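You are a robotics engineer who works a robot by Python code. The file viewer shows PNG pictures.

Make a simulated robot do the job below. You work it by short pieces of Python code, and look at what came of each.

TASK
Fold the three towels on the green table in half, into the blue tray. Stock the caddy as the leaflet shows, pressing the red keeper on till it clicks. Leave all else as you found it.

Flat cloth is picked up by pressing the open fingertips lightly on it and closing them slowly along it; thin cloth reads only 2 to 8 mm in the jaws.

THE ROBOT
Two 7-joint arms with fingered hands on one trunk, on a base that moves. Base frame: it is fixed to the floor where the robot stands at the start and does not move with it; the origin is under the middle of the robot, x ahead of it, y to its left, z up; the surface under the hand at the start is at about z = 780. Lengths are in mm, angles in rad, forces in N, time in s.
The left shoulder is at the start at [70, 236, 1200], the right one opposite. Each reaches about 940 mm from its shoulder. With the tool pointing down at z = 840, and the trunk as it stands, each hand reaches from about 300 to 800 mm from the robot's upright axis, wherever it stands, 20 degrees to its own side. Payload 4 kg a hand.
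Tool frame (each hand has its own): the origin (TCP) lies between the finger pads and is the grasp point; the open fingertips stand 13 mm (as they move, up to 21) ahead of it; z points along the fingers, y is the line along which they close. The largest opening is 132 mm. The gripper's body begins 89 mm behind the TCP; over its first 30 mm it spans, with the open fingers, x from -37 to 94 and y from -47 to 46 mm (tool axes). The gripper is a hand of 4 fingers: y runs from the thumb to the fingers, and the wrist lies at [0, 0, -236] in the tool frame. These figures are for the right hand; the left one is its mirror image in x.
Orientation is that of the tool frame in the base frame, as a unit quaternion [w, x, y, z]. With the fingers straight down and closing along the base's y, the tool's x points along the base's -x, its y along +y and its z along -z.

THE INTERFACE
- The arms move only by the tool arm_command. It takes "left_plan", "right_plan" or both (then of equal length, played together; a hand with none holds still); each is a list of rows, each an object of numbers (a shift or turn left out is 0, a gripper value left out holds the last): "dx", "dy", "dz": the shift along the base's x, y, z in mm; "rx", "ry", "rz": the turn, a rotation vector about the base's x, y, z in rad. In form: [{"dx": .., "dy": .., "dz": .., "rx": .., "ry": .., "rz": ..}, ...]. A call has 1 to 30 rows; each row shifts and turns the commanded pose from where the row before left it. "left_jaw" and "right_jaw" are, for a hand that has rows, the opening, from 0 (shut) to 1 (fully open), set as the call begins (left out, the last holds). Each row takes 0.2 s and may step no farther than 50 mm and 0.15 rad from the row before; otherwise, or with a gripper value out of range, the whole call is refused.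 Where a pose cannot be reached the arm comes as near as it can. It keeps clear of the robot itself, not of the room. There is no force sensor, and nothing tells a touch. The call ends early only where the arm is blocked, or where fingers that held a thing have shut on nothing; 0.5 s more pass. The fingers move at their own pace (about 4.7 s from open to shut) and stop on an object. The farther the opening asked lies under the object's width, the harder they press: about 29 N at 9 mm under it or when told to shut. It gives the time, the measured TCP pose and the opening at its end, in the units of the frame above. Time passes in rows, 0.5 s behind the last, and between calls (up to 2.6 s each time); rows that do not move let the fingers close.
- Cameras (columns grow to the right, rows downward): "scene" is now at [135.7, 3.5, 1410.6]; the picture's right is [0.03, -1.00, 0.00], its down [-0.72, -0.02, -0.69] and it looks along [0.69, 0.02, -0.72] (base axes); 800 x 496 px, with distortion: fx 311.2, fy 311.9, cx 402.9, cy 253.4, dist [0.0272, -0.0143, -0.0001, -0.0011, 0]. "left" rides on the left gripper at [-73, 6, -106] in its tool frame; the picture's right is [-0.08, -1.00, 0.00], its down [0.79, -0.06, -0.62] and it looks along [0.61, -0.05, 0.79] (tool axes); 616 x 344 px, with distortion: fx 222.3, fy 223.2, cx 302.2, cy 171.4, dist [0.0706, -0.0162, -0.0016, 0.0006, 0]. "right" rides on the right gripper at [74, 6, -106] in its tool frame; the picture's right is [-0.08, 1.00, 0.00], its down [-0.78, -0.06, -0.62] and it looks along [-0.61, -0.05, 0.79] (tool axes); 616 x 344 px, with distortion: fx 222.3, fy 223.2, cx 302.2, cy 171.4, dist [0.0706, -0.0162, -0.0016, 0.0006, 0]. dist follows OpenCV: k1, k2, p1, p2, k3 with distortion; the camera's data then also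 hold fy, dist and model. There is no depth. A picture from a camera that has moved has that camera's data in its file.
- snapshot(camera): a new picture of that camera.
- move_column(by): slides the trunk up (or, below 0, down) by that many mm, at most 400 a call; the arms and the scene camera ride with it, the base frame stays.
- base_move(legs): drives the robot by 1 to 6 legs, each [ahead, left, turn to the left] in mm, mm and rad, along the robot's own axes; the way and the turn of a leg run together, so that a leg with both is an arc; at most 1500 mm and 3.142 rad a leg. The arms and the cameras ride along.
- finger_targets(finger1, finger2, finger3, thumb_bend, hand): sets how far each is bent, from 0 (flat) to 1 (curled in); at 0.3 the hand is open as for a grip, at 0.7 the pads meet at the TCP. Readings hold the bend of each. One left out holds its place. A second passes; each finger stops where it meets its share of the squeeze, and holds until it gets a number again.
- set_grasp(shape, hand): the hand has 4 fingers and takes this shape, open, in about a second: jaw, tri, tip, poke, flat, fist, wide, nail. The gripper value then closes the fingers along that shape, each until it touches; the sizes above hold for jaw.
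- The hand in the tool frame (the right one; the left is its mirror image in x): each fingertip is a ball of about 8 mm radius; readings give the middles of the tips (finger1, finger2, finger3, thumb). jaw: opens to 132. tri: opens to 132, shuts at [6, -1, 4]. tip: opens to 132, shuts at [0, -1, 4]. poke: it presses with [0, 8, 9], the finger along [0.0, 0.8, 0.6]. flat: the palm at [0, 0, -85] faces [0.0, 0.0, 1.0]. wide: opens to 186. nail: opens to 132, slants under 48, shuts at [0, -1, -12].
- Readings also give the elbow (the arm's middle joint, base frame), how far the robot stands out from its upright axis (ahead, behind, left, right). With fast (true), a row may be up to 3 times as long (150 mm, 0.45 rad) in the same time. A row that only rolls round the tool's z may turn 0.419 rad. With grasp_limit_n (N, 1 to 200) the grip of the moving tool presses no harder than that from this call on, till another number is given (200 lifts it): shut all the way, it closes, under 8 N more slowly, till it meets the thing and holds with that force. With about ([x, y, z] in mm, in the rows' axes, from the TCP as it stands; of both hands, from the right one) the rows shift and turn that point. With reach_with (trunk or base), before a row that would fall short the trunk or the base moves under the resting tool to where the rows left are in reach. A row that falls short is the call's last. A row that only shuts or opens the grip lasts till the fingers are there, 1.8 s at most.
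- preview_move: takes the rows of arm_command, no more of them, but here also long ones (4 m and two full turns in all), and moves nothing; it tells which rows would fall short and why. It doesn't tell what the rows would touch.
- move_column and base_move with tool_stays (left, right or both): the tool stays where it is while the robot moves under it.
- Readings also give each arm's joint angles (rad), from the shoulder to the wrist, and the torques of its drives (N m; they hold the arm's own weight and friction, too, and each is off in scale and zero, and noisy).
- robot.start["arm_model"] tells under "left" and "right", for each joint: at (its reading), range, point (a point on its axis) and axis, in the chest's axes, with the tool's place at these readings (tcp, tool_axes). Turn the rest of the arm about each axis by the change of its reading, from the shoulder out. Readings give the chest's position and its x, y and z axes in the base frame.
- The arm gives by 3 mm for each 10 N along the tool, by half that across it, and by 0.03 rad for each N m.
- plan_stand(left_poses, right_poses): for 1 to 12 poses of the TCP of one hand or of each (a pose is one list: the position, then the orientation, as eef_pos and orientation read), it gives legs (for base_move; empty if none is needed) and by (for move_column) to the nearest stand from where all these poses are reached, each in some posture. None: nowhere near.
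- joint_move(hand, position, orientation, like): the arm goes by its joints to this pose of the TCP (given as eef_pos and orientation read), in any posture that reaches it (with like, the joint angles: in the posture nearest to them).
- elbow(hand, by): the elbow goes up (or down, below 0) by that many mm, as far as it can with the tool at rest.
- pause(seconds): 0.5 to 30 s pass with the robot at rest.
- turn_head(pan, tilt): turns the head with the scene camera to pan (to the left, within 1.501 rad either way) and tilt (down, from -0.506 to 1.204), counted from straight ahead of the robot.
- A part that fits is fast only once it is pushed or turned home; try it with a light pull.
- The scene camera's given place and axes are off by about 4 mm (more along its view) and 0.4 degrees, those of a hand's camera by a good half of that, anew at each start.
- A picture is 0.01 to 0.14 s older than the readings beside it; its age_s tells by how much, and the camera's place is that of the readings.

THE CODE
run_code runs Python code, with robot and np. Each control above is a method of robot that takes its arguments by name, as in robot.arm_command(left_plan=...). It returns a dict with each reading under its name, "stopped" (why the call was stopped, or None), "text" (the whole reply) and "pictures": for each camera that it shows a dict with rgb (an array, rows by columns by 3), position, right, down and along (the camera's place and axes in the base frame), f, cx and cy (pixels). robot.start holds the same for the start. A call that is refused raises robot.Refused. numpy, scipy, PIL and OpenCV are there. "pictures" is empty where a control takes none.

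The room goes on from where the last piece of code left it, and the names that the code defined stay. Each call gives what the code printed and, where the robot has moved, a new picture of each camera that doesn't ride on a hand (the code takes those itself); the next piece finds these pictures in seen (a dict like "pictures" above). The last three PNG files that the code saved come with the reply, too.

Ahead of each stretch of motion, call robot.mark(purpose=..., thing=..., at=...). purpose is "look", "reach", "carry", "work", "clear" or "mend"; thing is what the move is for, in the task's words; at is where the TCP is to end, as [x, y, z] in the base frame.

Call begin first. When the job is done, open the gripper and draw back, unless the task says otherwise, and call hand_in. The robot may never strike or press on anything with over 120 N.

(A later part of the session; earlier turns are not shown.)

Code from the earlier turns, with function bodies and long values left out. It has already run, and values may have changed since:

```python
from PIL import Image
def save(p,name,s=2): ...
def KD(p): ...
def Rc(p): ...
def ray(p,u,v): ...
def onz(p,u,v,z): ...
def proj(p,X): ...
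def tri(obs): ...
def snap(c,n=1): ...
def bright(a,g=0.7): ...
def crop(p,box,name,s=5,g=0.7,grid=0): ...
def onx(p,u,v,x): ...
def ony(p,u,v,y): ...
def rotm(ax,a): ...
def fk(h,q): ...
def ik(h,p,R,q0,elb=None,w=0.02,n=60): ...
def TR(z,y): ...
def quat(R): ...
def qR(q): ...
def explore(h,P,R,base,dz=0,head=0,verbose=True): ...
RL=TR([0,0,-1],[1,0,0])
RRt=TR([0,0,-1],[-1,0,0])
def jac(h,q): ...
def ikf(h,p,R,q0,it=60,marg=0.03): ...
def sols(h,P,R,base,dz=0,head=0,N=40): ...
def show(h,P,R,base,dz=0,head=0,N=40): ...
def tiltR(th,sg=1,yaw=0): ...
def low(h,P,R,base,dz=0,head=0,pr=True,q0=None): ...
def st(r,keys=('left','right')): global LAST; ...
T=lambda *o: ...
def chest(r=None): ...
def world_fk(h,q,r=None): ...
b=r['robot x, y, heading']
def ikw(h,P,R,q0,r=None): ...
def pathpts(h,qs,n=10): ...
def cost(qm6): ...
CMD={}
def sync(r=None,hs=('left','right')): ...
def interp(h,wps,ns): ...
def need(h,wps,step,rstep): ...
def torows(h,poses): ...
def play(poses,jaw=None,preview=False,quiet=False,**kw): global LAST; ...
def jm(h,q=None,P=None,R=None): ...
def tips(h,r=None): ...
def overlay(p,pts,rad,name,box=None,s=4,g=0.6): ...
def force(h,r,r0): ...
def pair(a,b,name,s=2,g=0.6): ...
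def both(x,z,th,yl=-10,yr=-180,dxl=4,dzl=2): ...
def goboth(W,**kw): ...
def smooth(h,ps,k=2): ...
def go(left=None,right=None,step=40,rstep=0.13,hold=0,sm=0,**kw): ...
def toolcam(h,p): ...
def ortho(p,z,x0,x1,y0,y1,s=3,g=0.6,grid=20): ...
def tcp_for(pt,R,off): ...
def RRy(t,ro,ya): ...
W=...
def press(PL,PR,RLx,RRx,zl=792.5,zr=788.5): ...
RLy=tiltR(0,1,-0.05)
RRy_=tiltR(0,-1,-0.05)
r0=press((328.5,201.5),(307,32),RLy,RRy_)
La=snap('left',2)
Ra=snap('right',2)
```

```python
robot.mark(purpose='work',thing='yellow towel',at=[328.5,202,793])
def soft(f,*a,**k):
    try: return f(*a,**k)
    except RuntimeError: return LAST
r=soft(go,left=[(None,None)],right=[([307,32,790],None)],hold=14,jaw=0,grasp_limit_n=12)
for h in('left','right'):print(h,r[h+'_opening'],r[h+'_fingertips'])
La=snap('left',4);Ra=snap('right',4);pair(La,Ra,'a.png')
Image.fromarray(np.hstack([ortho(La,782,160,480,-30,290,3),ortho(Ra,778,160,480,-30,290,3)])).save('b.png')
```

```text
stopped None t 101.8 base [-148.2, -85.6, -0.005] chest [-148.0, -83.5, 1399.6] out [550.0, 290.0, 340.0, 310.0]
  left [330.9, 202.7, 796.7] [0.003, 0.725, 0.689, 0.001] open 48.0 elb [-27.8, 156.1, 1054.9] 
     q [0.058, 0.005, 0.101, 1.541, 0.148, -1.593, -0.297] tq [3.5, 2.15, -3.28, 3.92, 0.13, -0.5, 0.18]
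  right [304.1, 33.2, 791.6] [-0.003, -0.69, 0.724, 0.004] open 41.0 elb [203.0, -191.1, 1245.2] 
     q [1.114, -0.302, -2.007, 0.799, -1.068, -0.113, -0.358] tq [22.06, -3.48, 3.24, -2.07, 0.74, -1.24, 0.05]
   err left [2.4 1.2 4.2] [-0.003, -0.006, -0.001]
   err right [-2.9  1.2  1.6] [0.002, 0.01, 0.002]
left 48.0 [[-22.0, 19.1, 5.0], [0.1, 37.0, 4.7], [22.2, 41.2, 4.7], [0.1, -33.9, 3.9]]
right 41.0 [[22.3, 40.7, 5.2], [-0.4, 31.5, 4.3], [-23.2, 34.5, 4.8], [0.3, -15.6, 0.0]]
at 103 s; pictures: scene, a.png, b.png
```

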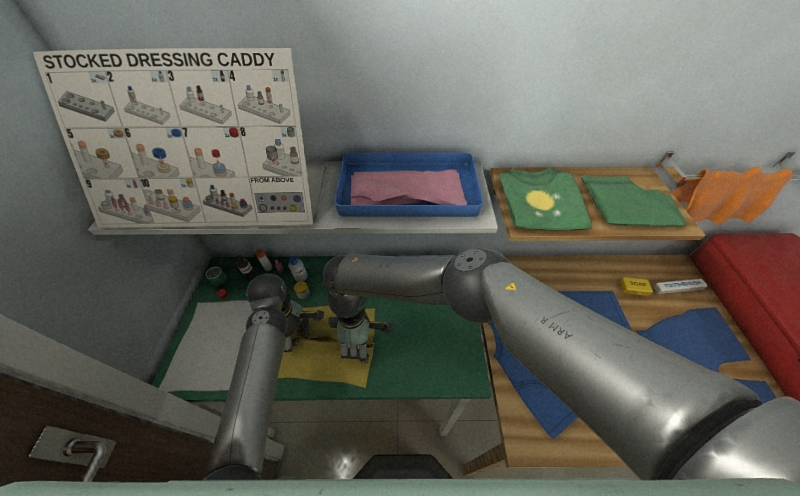

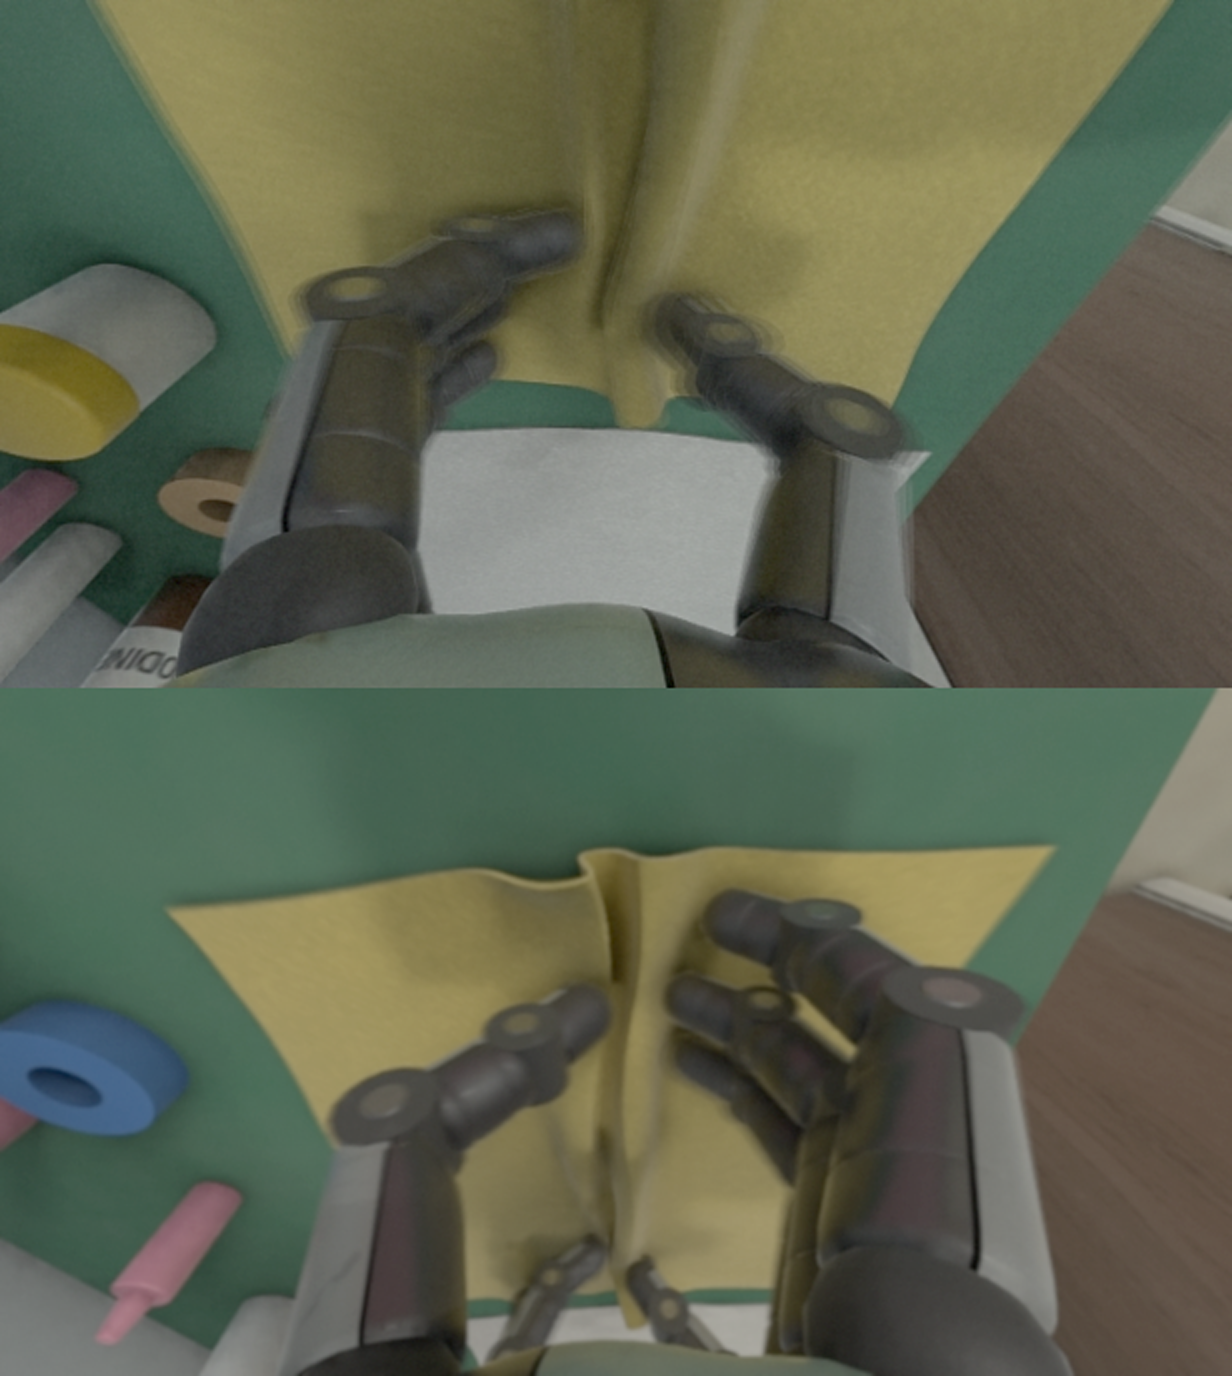

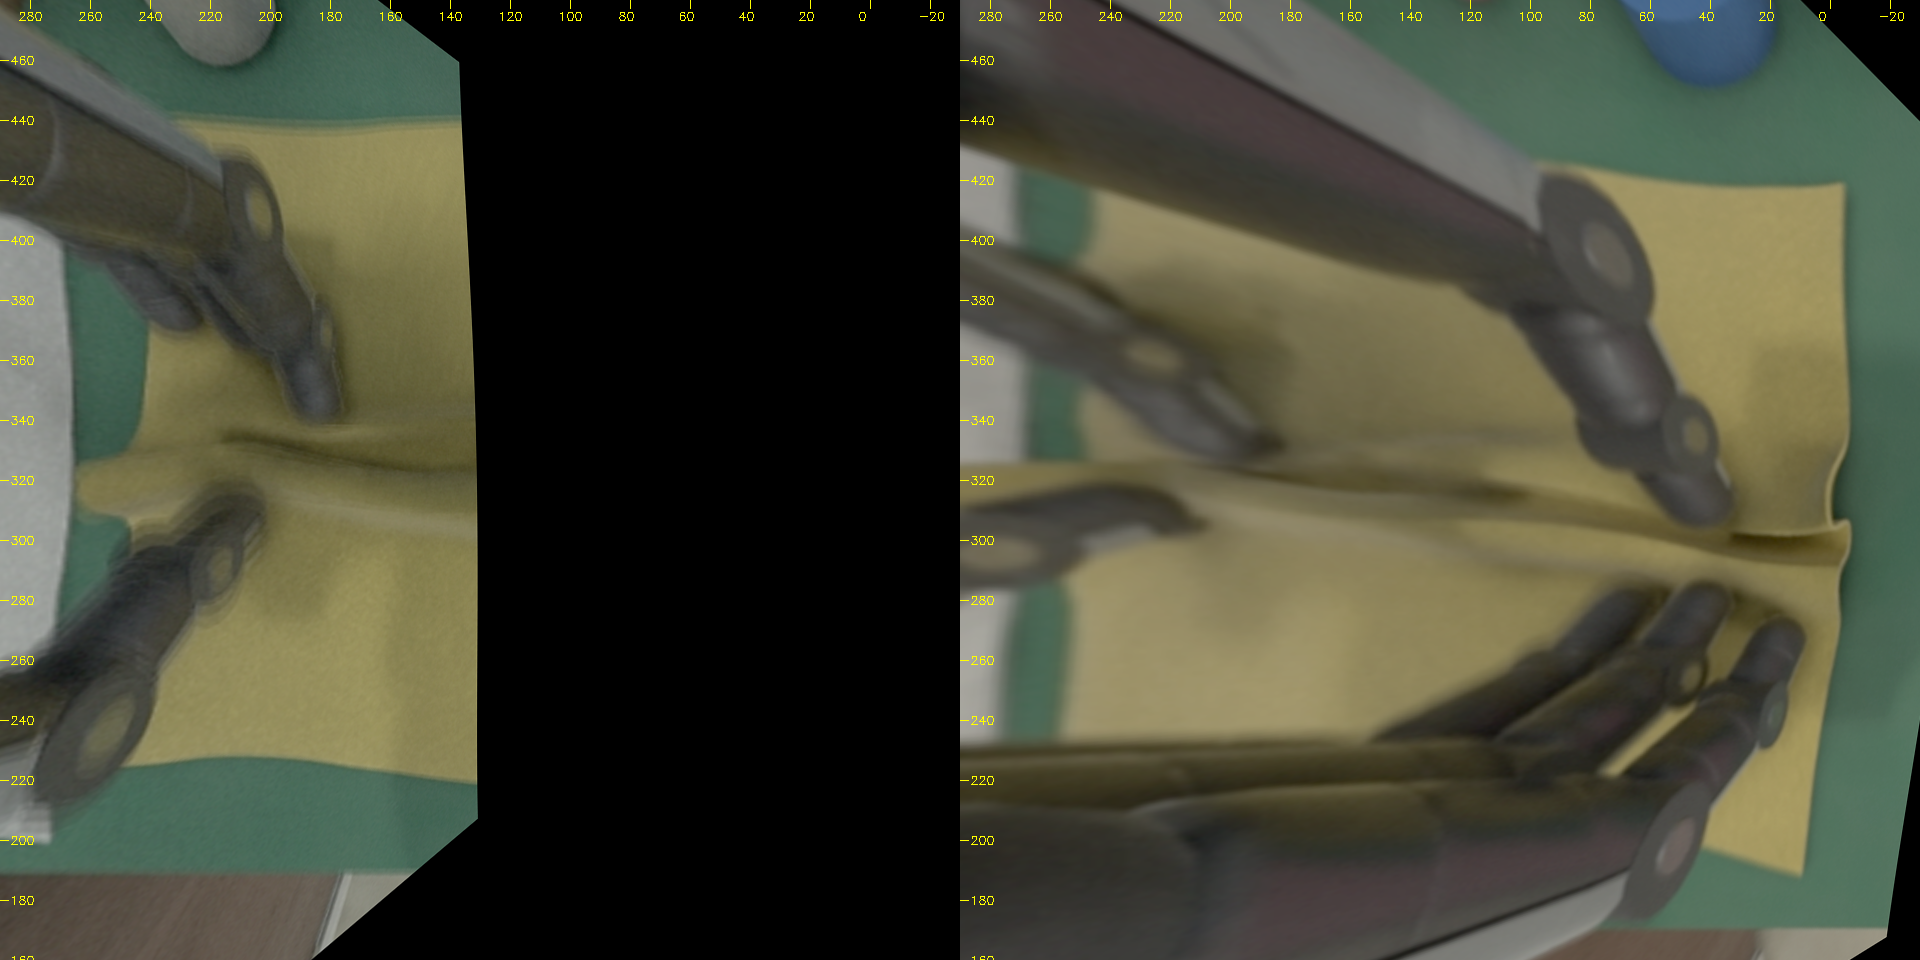

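```python
r=soft(go,left=[([328.5,201.5,794],None)],right=[([307,32,790.3],None)],hold=7,jaw=0,grasp_limit_n=15)
for h in('left','right'):print(h,r[h+'_opening'],r[h+'_fingertips'])
La=snap('left',2);Ra=snap('right',2);pair(La,Ra,'a.png')
Image.fromarray(np.hstack([ortho(La,782,160,480,-30,290,3),ortho(Ra,778,160,480,-30,290,3)])).save('b.png')
```

```text
stopped None t 106.7 base [-148.2, -85.6, -0.005] chest [-147.0, -83.1, 1399.7] out [530.0, 290.0, 340.0, 310.0]
  left [330.0, 202.3, 795.8] [0.001, 0.725, 0.689, -0.001] open 3.9 elb [-28.0, 156.9, 1055.0] 
     q [0.058, 0.009, 0.096, 1.541, 0.15, -1.597, -0.293] tq [6.09, 1.75, -3.31, 5.84, -0.04, -0.45, 0.12]
  right [306.5, 33.1, 791.5] [-0.001, -0.69, 0.724, 0.001] open 5.9 elb [204.1, -191.8, 1246.3] 
     q [1.115, -0.3, -2.009, 0.808, -1.065, -0.122, -0.354] tq [20.07, -5.15, 3.48, -1.39, 0.49, -0.67, 0.19]
   err left [1.5 0.8 1.8] [-0.003, 0.0, -0.001]
   err right [-0.5  1.1  1.2] [0.0, 0.003, 0.002]
left 3.9 [[-22.4, -4.9, 2.9], [0.3, 12.2, 4.5], [23.2, 10.5, 3.0], [-1.0, -2.6, -0.5]]
right 5.9 [[23.1, 13.6, 2.5], [0.5, 18.3, 5.2], [-23.0, 9.9, 3.2], [-0.6, 1.6, -1.2]]
at 107 s; pictures: scene, a.png, b.png
```

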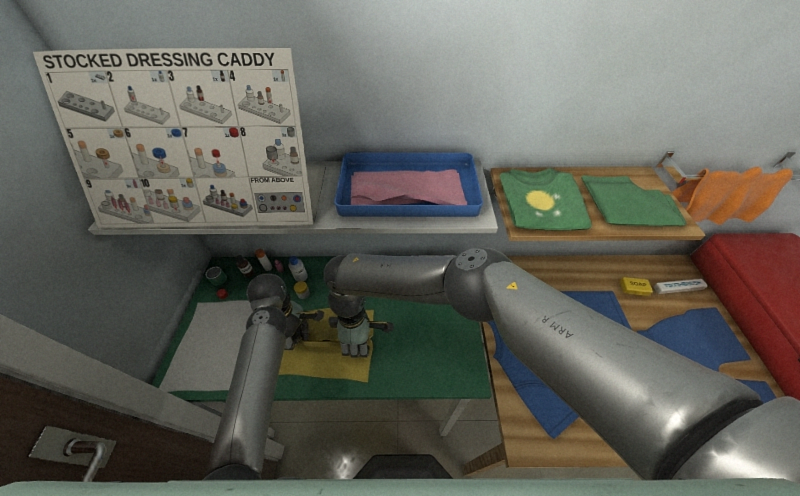

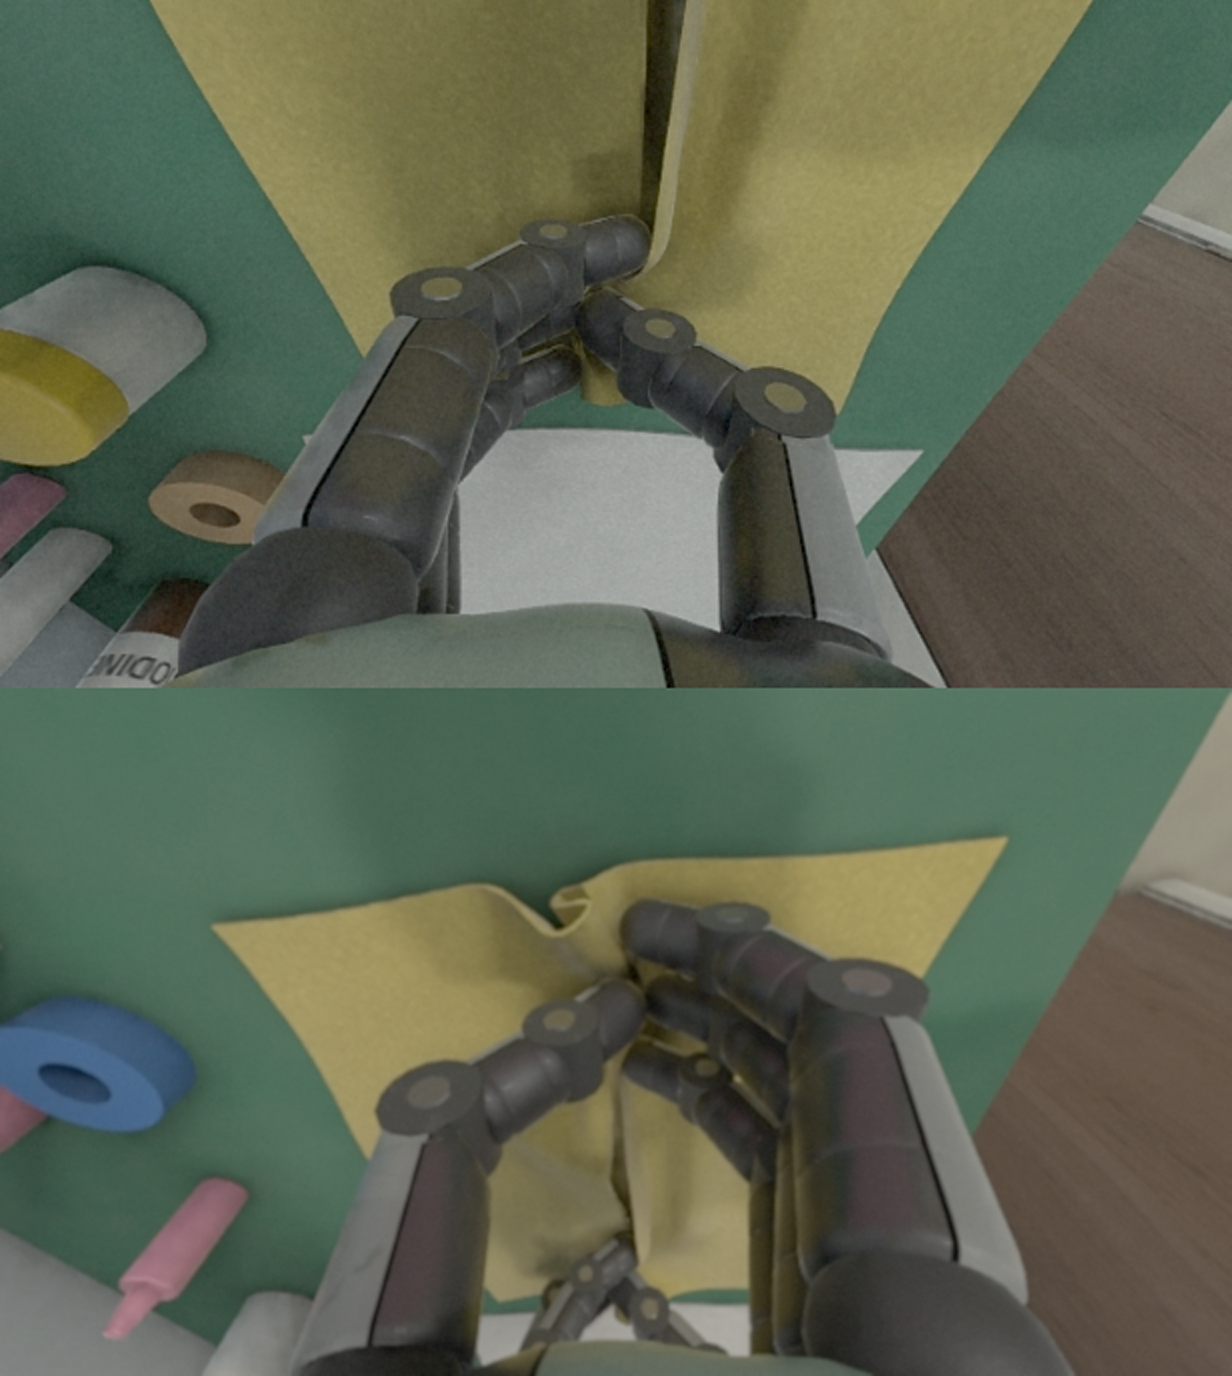

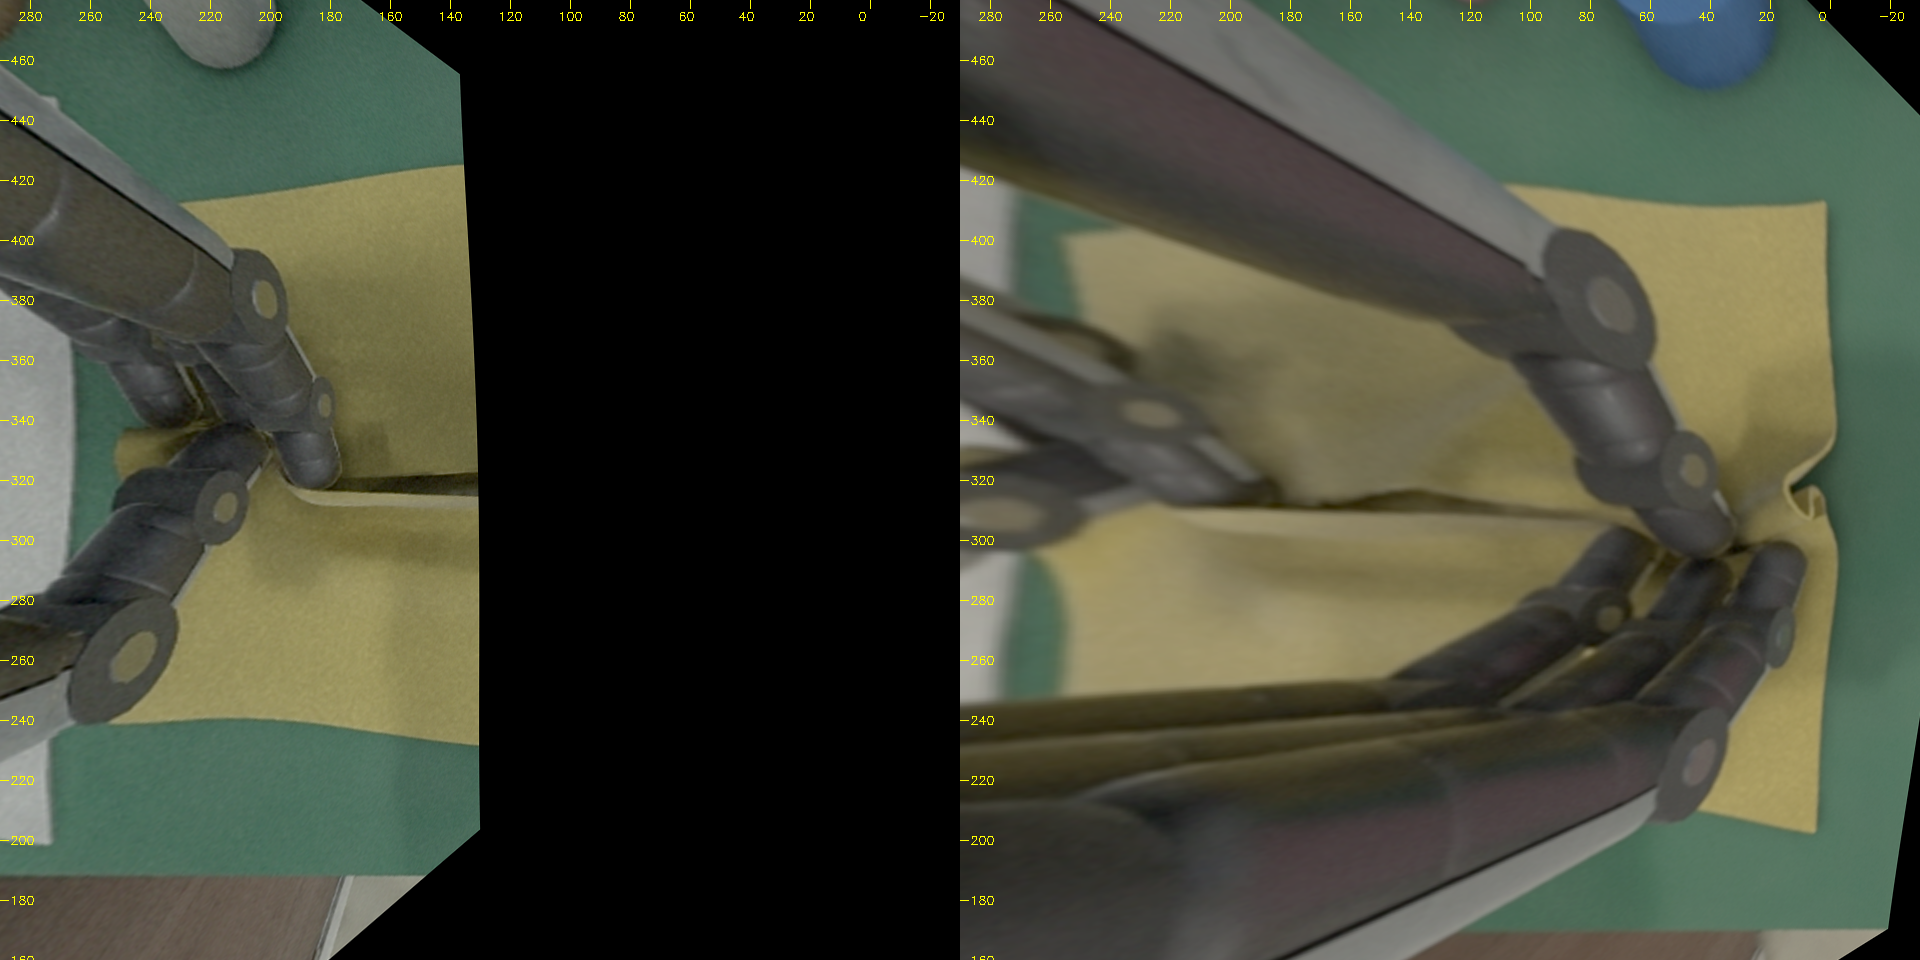

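```python
robot.mark(purpose='mend',thing='yellow towel',at=[328,203,793])
def rebite(PL,PR,RLx,RRx,op=0.3,zl=792.5,zr=789.5):
    r=soft(go,left=[(CMD['left'][0]+[0,0,6],None),([PL[0],PL[1],812],RLx)],right=[(CMD['right'][0]+[0,0,6],None),([PR[0],PR[1],808],RRx)],step=[6,2.2],jaw=op,grasp_limit_n=200,quiet=True)
    return r
r=rebite((328,203),(309,33),RLy,RRy_)
La=snap('left',3);Ra=snap('right',3);pair(La,Ra,'a.png');print(r['left_opening'],r['right_opening'])
Image.fromarray(np.hstack([ortho(La,782,160,480,-30,290,3),ortho(Ra,778,160,480,-30,290,3)])).save('b.png')
```

```text
39.4 39.0
at 109 s; pictures: scene, a.png, b.png
```

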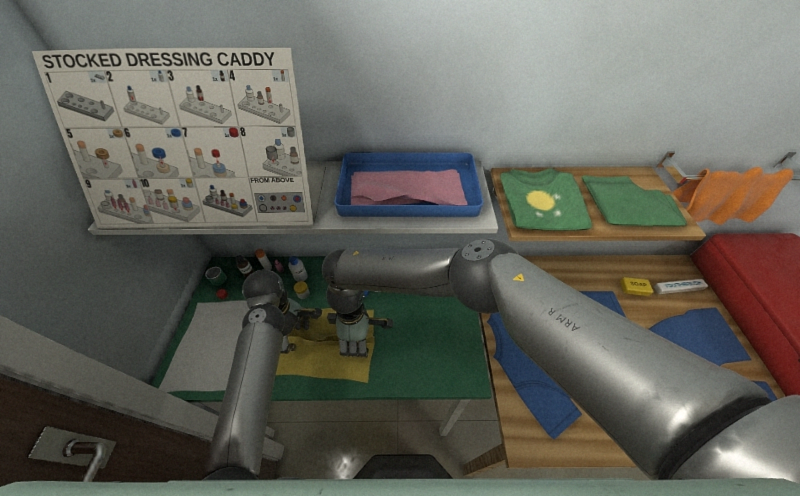

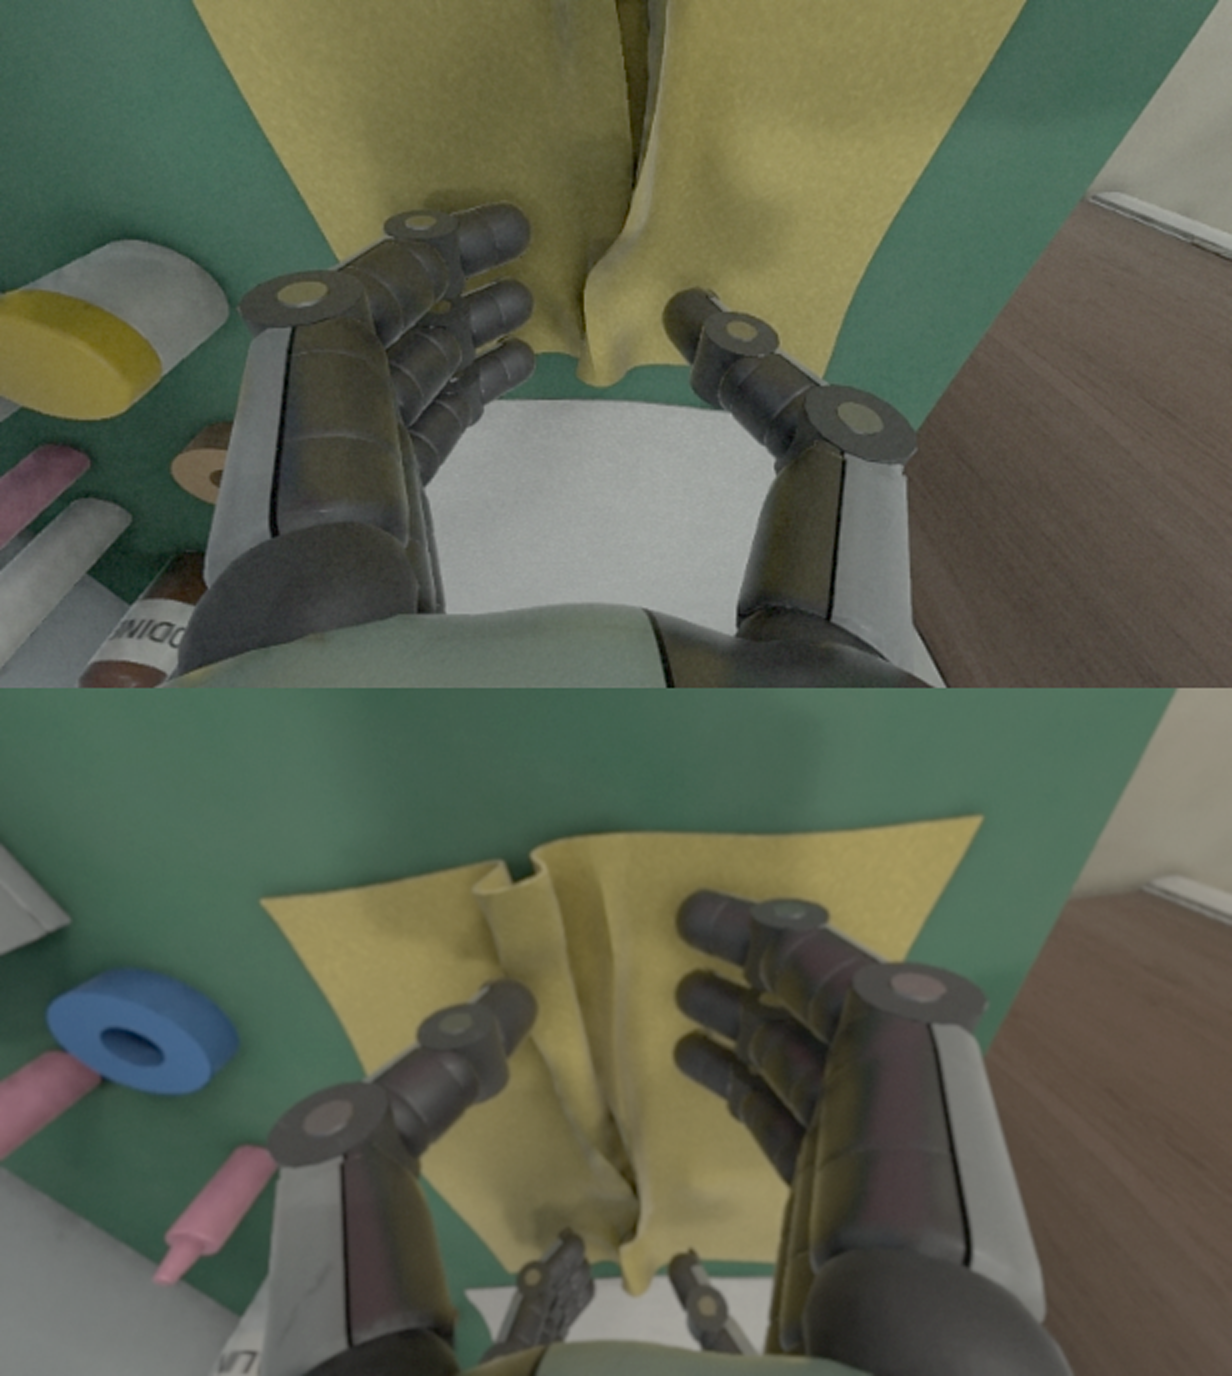

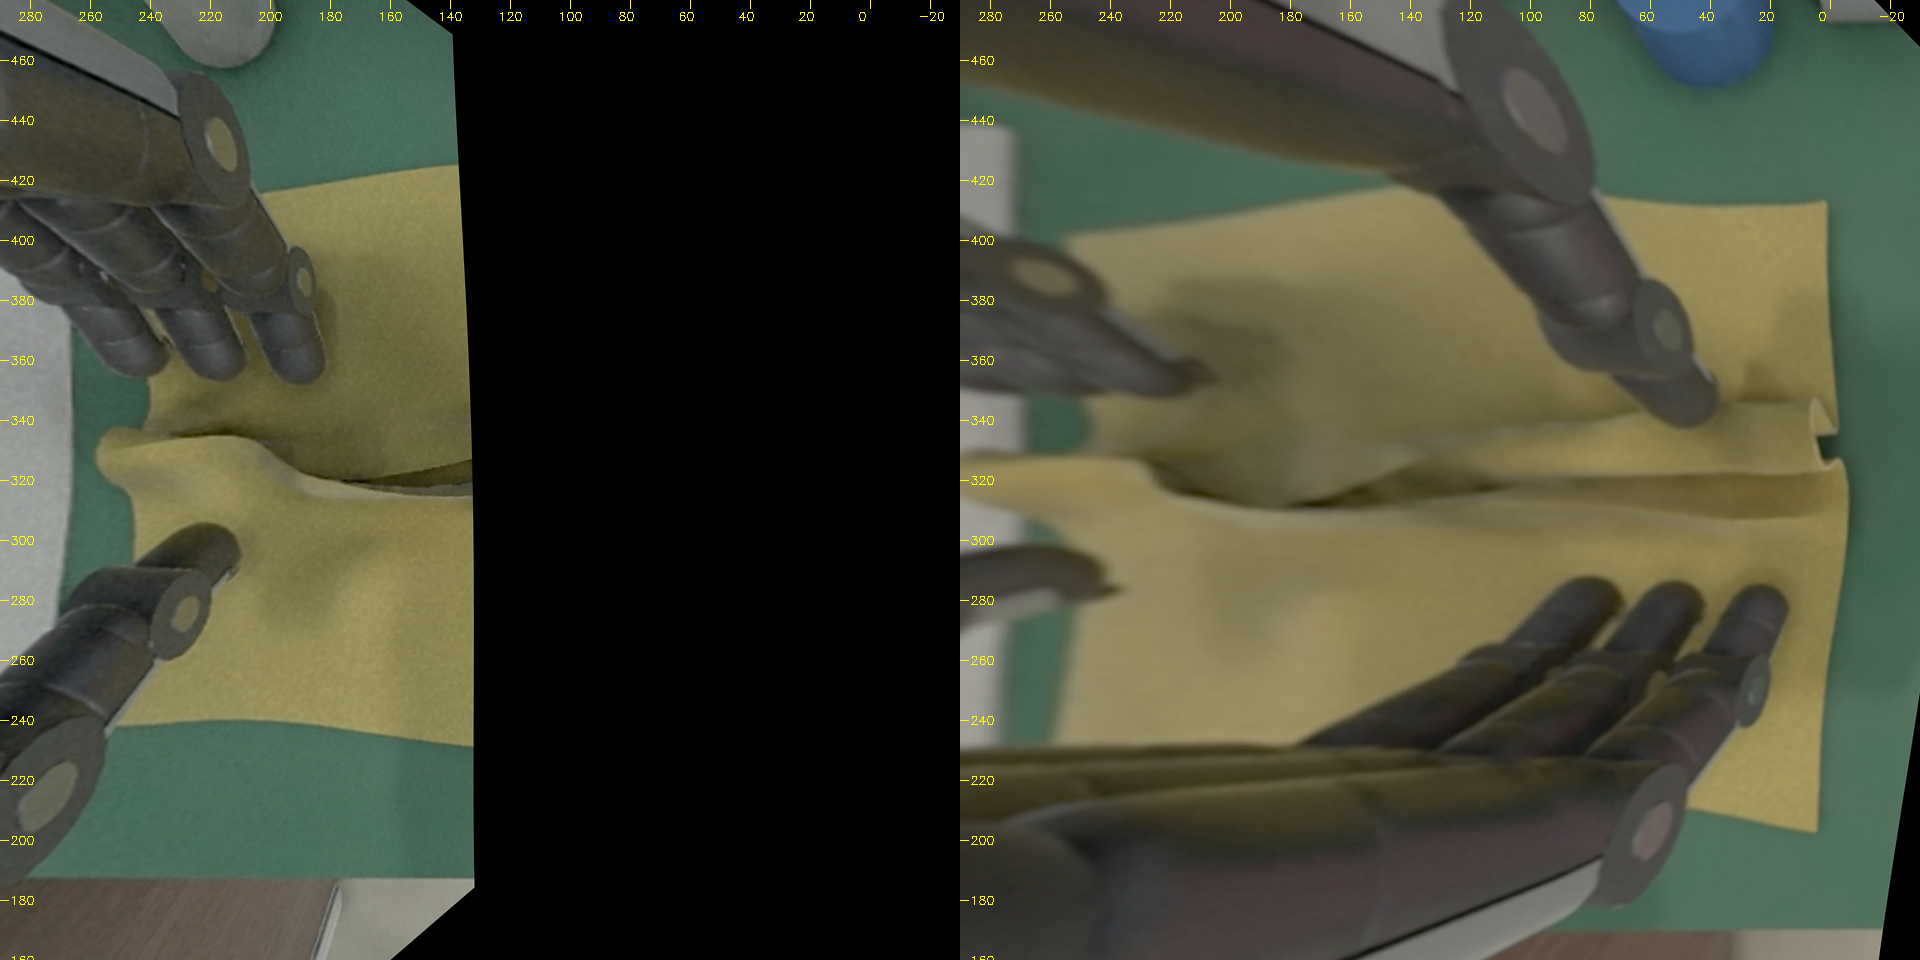

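```python
r=soft(go,left=[([328,203,810],RLy),([328,203,792],RLy)],right=[([309,33,806],RRy_),([309,33,789],RRy_)],step=[0.7,4.5],jaw={'right':0.48},quiet=True)
for h in('left','right'):print(h,np.array(r[h+'_eef_pos'])-CMD[h][0],force(h,r,r0),r[h+'_opening'])
La0=snap('left',1);Ra0=snap('right',1)
r=soft(go,left=[(None,None)],right=[(None,None)],hold=10,jaw=0.04,quiet=True)
for h in('left','right'):print(h,r[h+'_opening'],r[h+'_fingertips'])
La=snap('left',2);Ra=snap('right',2);pair(La,Ra,'a.png')
Image.fromarray(np.hstack([ortho(La,782,160,480,-30,290,3),ortho(Ra,778,160,480,-30,290,3)])).save('b.png')
```

```text
left [1.  1.2 4.5] [2.8 0.9 7.5] 40.2
right [0.  0.3 3.1] [ 1.2 -1.9 13.5] 62.4
left 4.3 [[-22.9, 8.8, 4.6], [-0.7, 9.1, 5.3], [22.2, 9.4, 3.8], [-0.4, -9.7, 2.8]]
right 7.0 [[23.0, 15.1, 3.3], [-0.3, 18.1, 4.9], [-23.4, 12.4, 4.2], [0.2, 0.1, -0.1]]
at 115 s; pictures: scene, a.png, b.png
```

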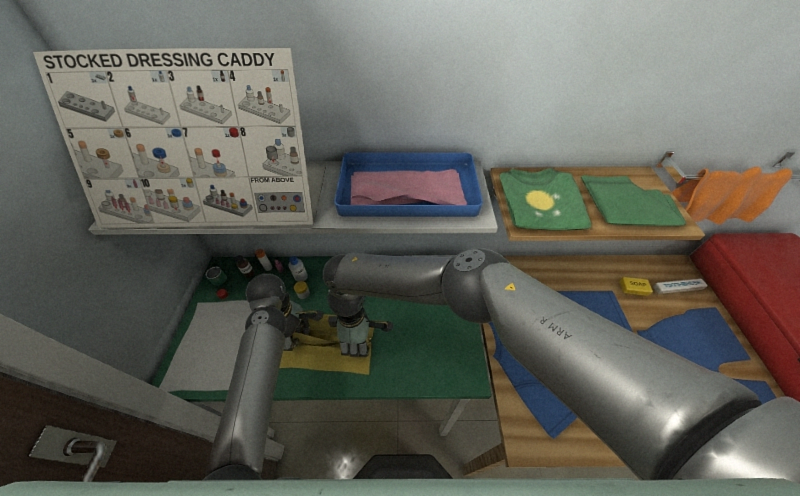

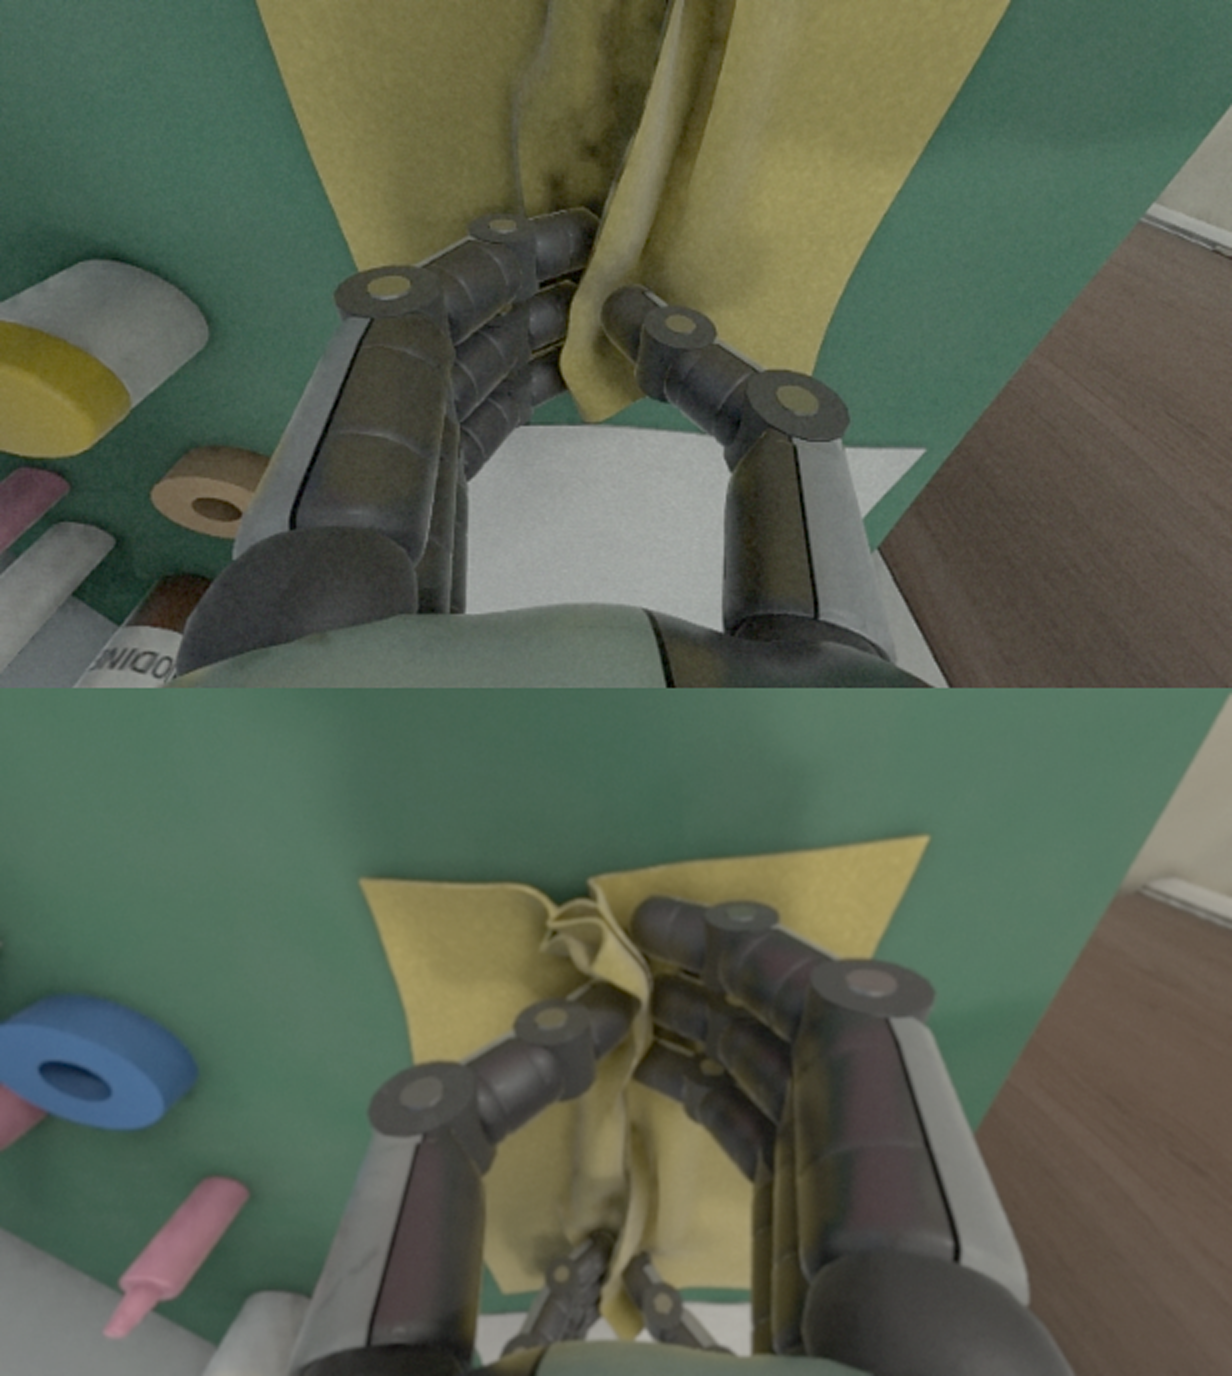

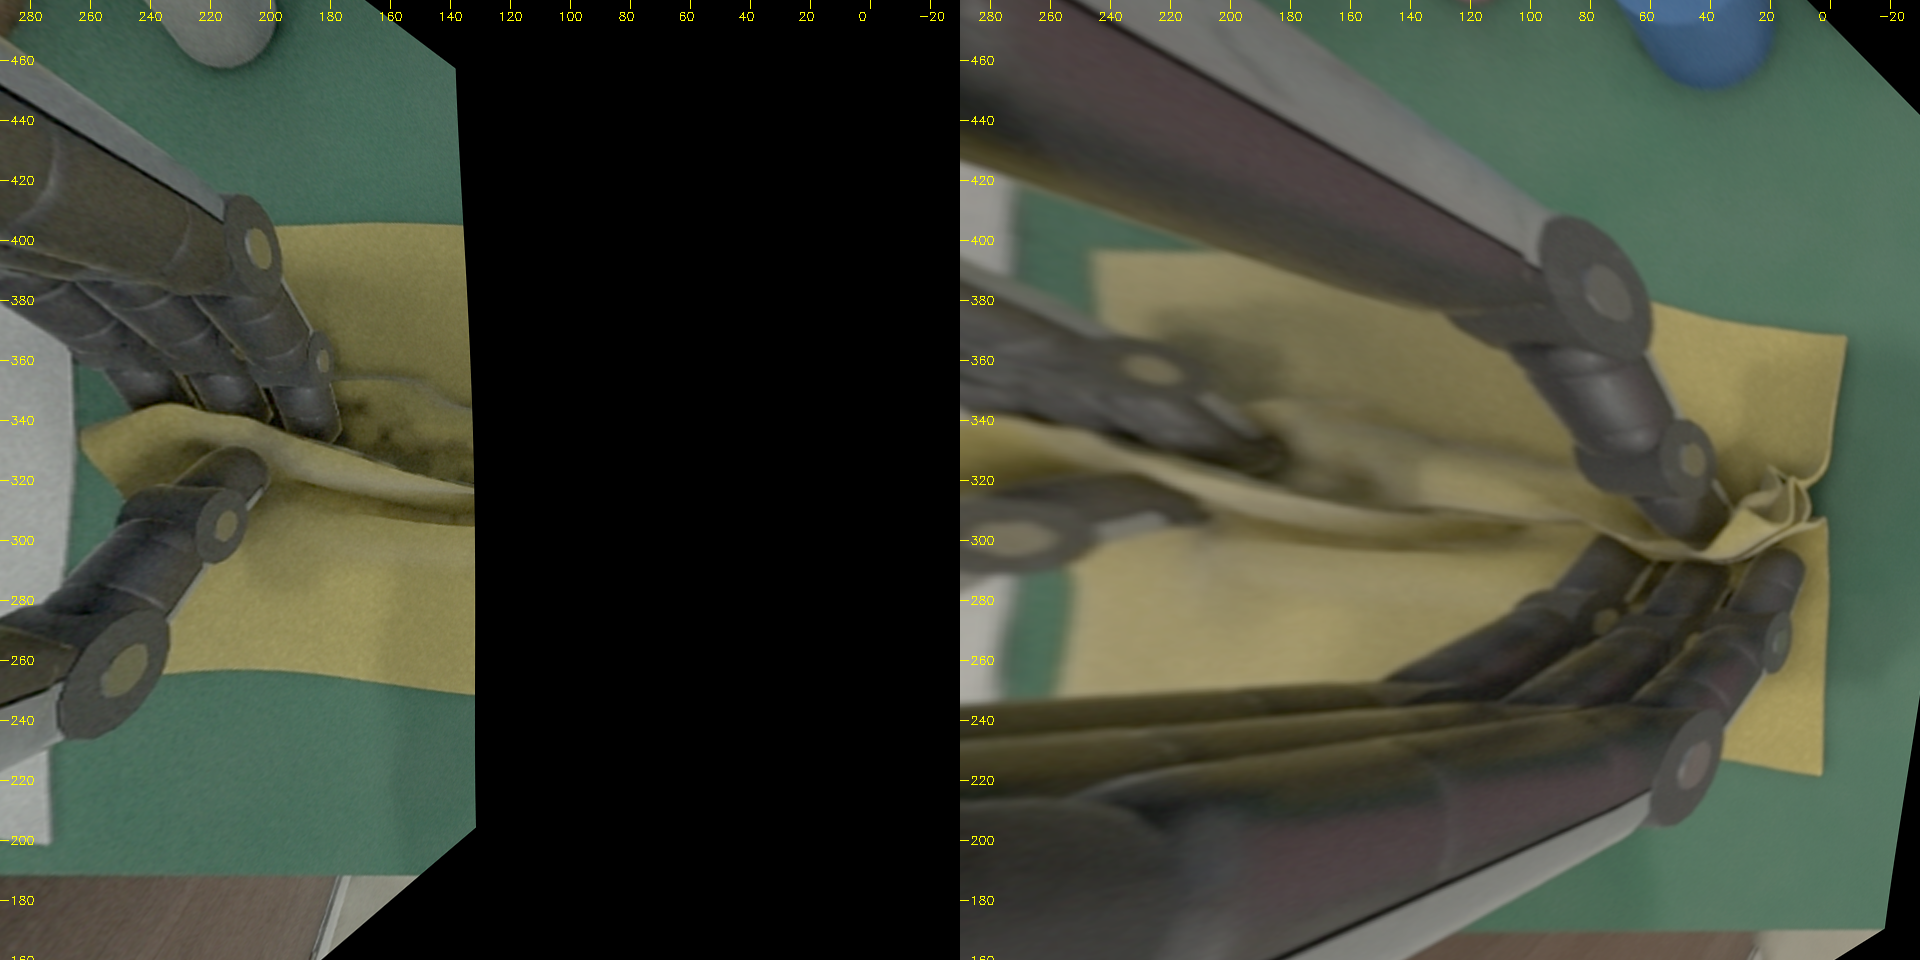

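```python
robot.mark(purpose='carry',thing='yellow towel',at=[326,180,925])
r=soft(go,left=[(None,None),([328,203,840],RLy),([325,190,925],tiltR(0.1,1))],right=[(None,None),([310,32,836],RRy_),([317,18,921],tiltR(0.1,-1))],step=[10,9,20],jaw=0,grasp_limit_n=12,quiet=True)
for h in('left','right'):print(h,r[h+'_eef_pos'],r[h+'_opening'],r[h+'_fingertips'])
La=snap('left',2);Ra=snap('right',2);pair(La,Ra,'a.png');Sa=snap('scene',6);crop(Sa,(230,260,410,390),'c.png',7,0.6)
```

```text
left [324.8, 191.2, 924.2] 2.7 [[-22.9, 2.7, 3.4], [0.5, 11.3, 5.6], [23.2, 5.0, 2.8], [0.5, -5.9, 1.0]]
right [316.8, 18.0, 919.3] 3.9 [[22.5, 12.4, 2.8], [-0.4, 15.9, 5.3], [-23.4, 9.4, 2.7], [-0.5, -0.4, 1.6]]
at 121 s; pictures: scene, a.png, c.png
```

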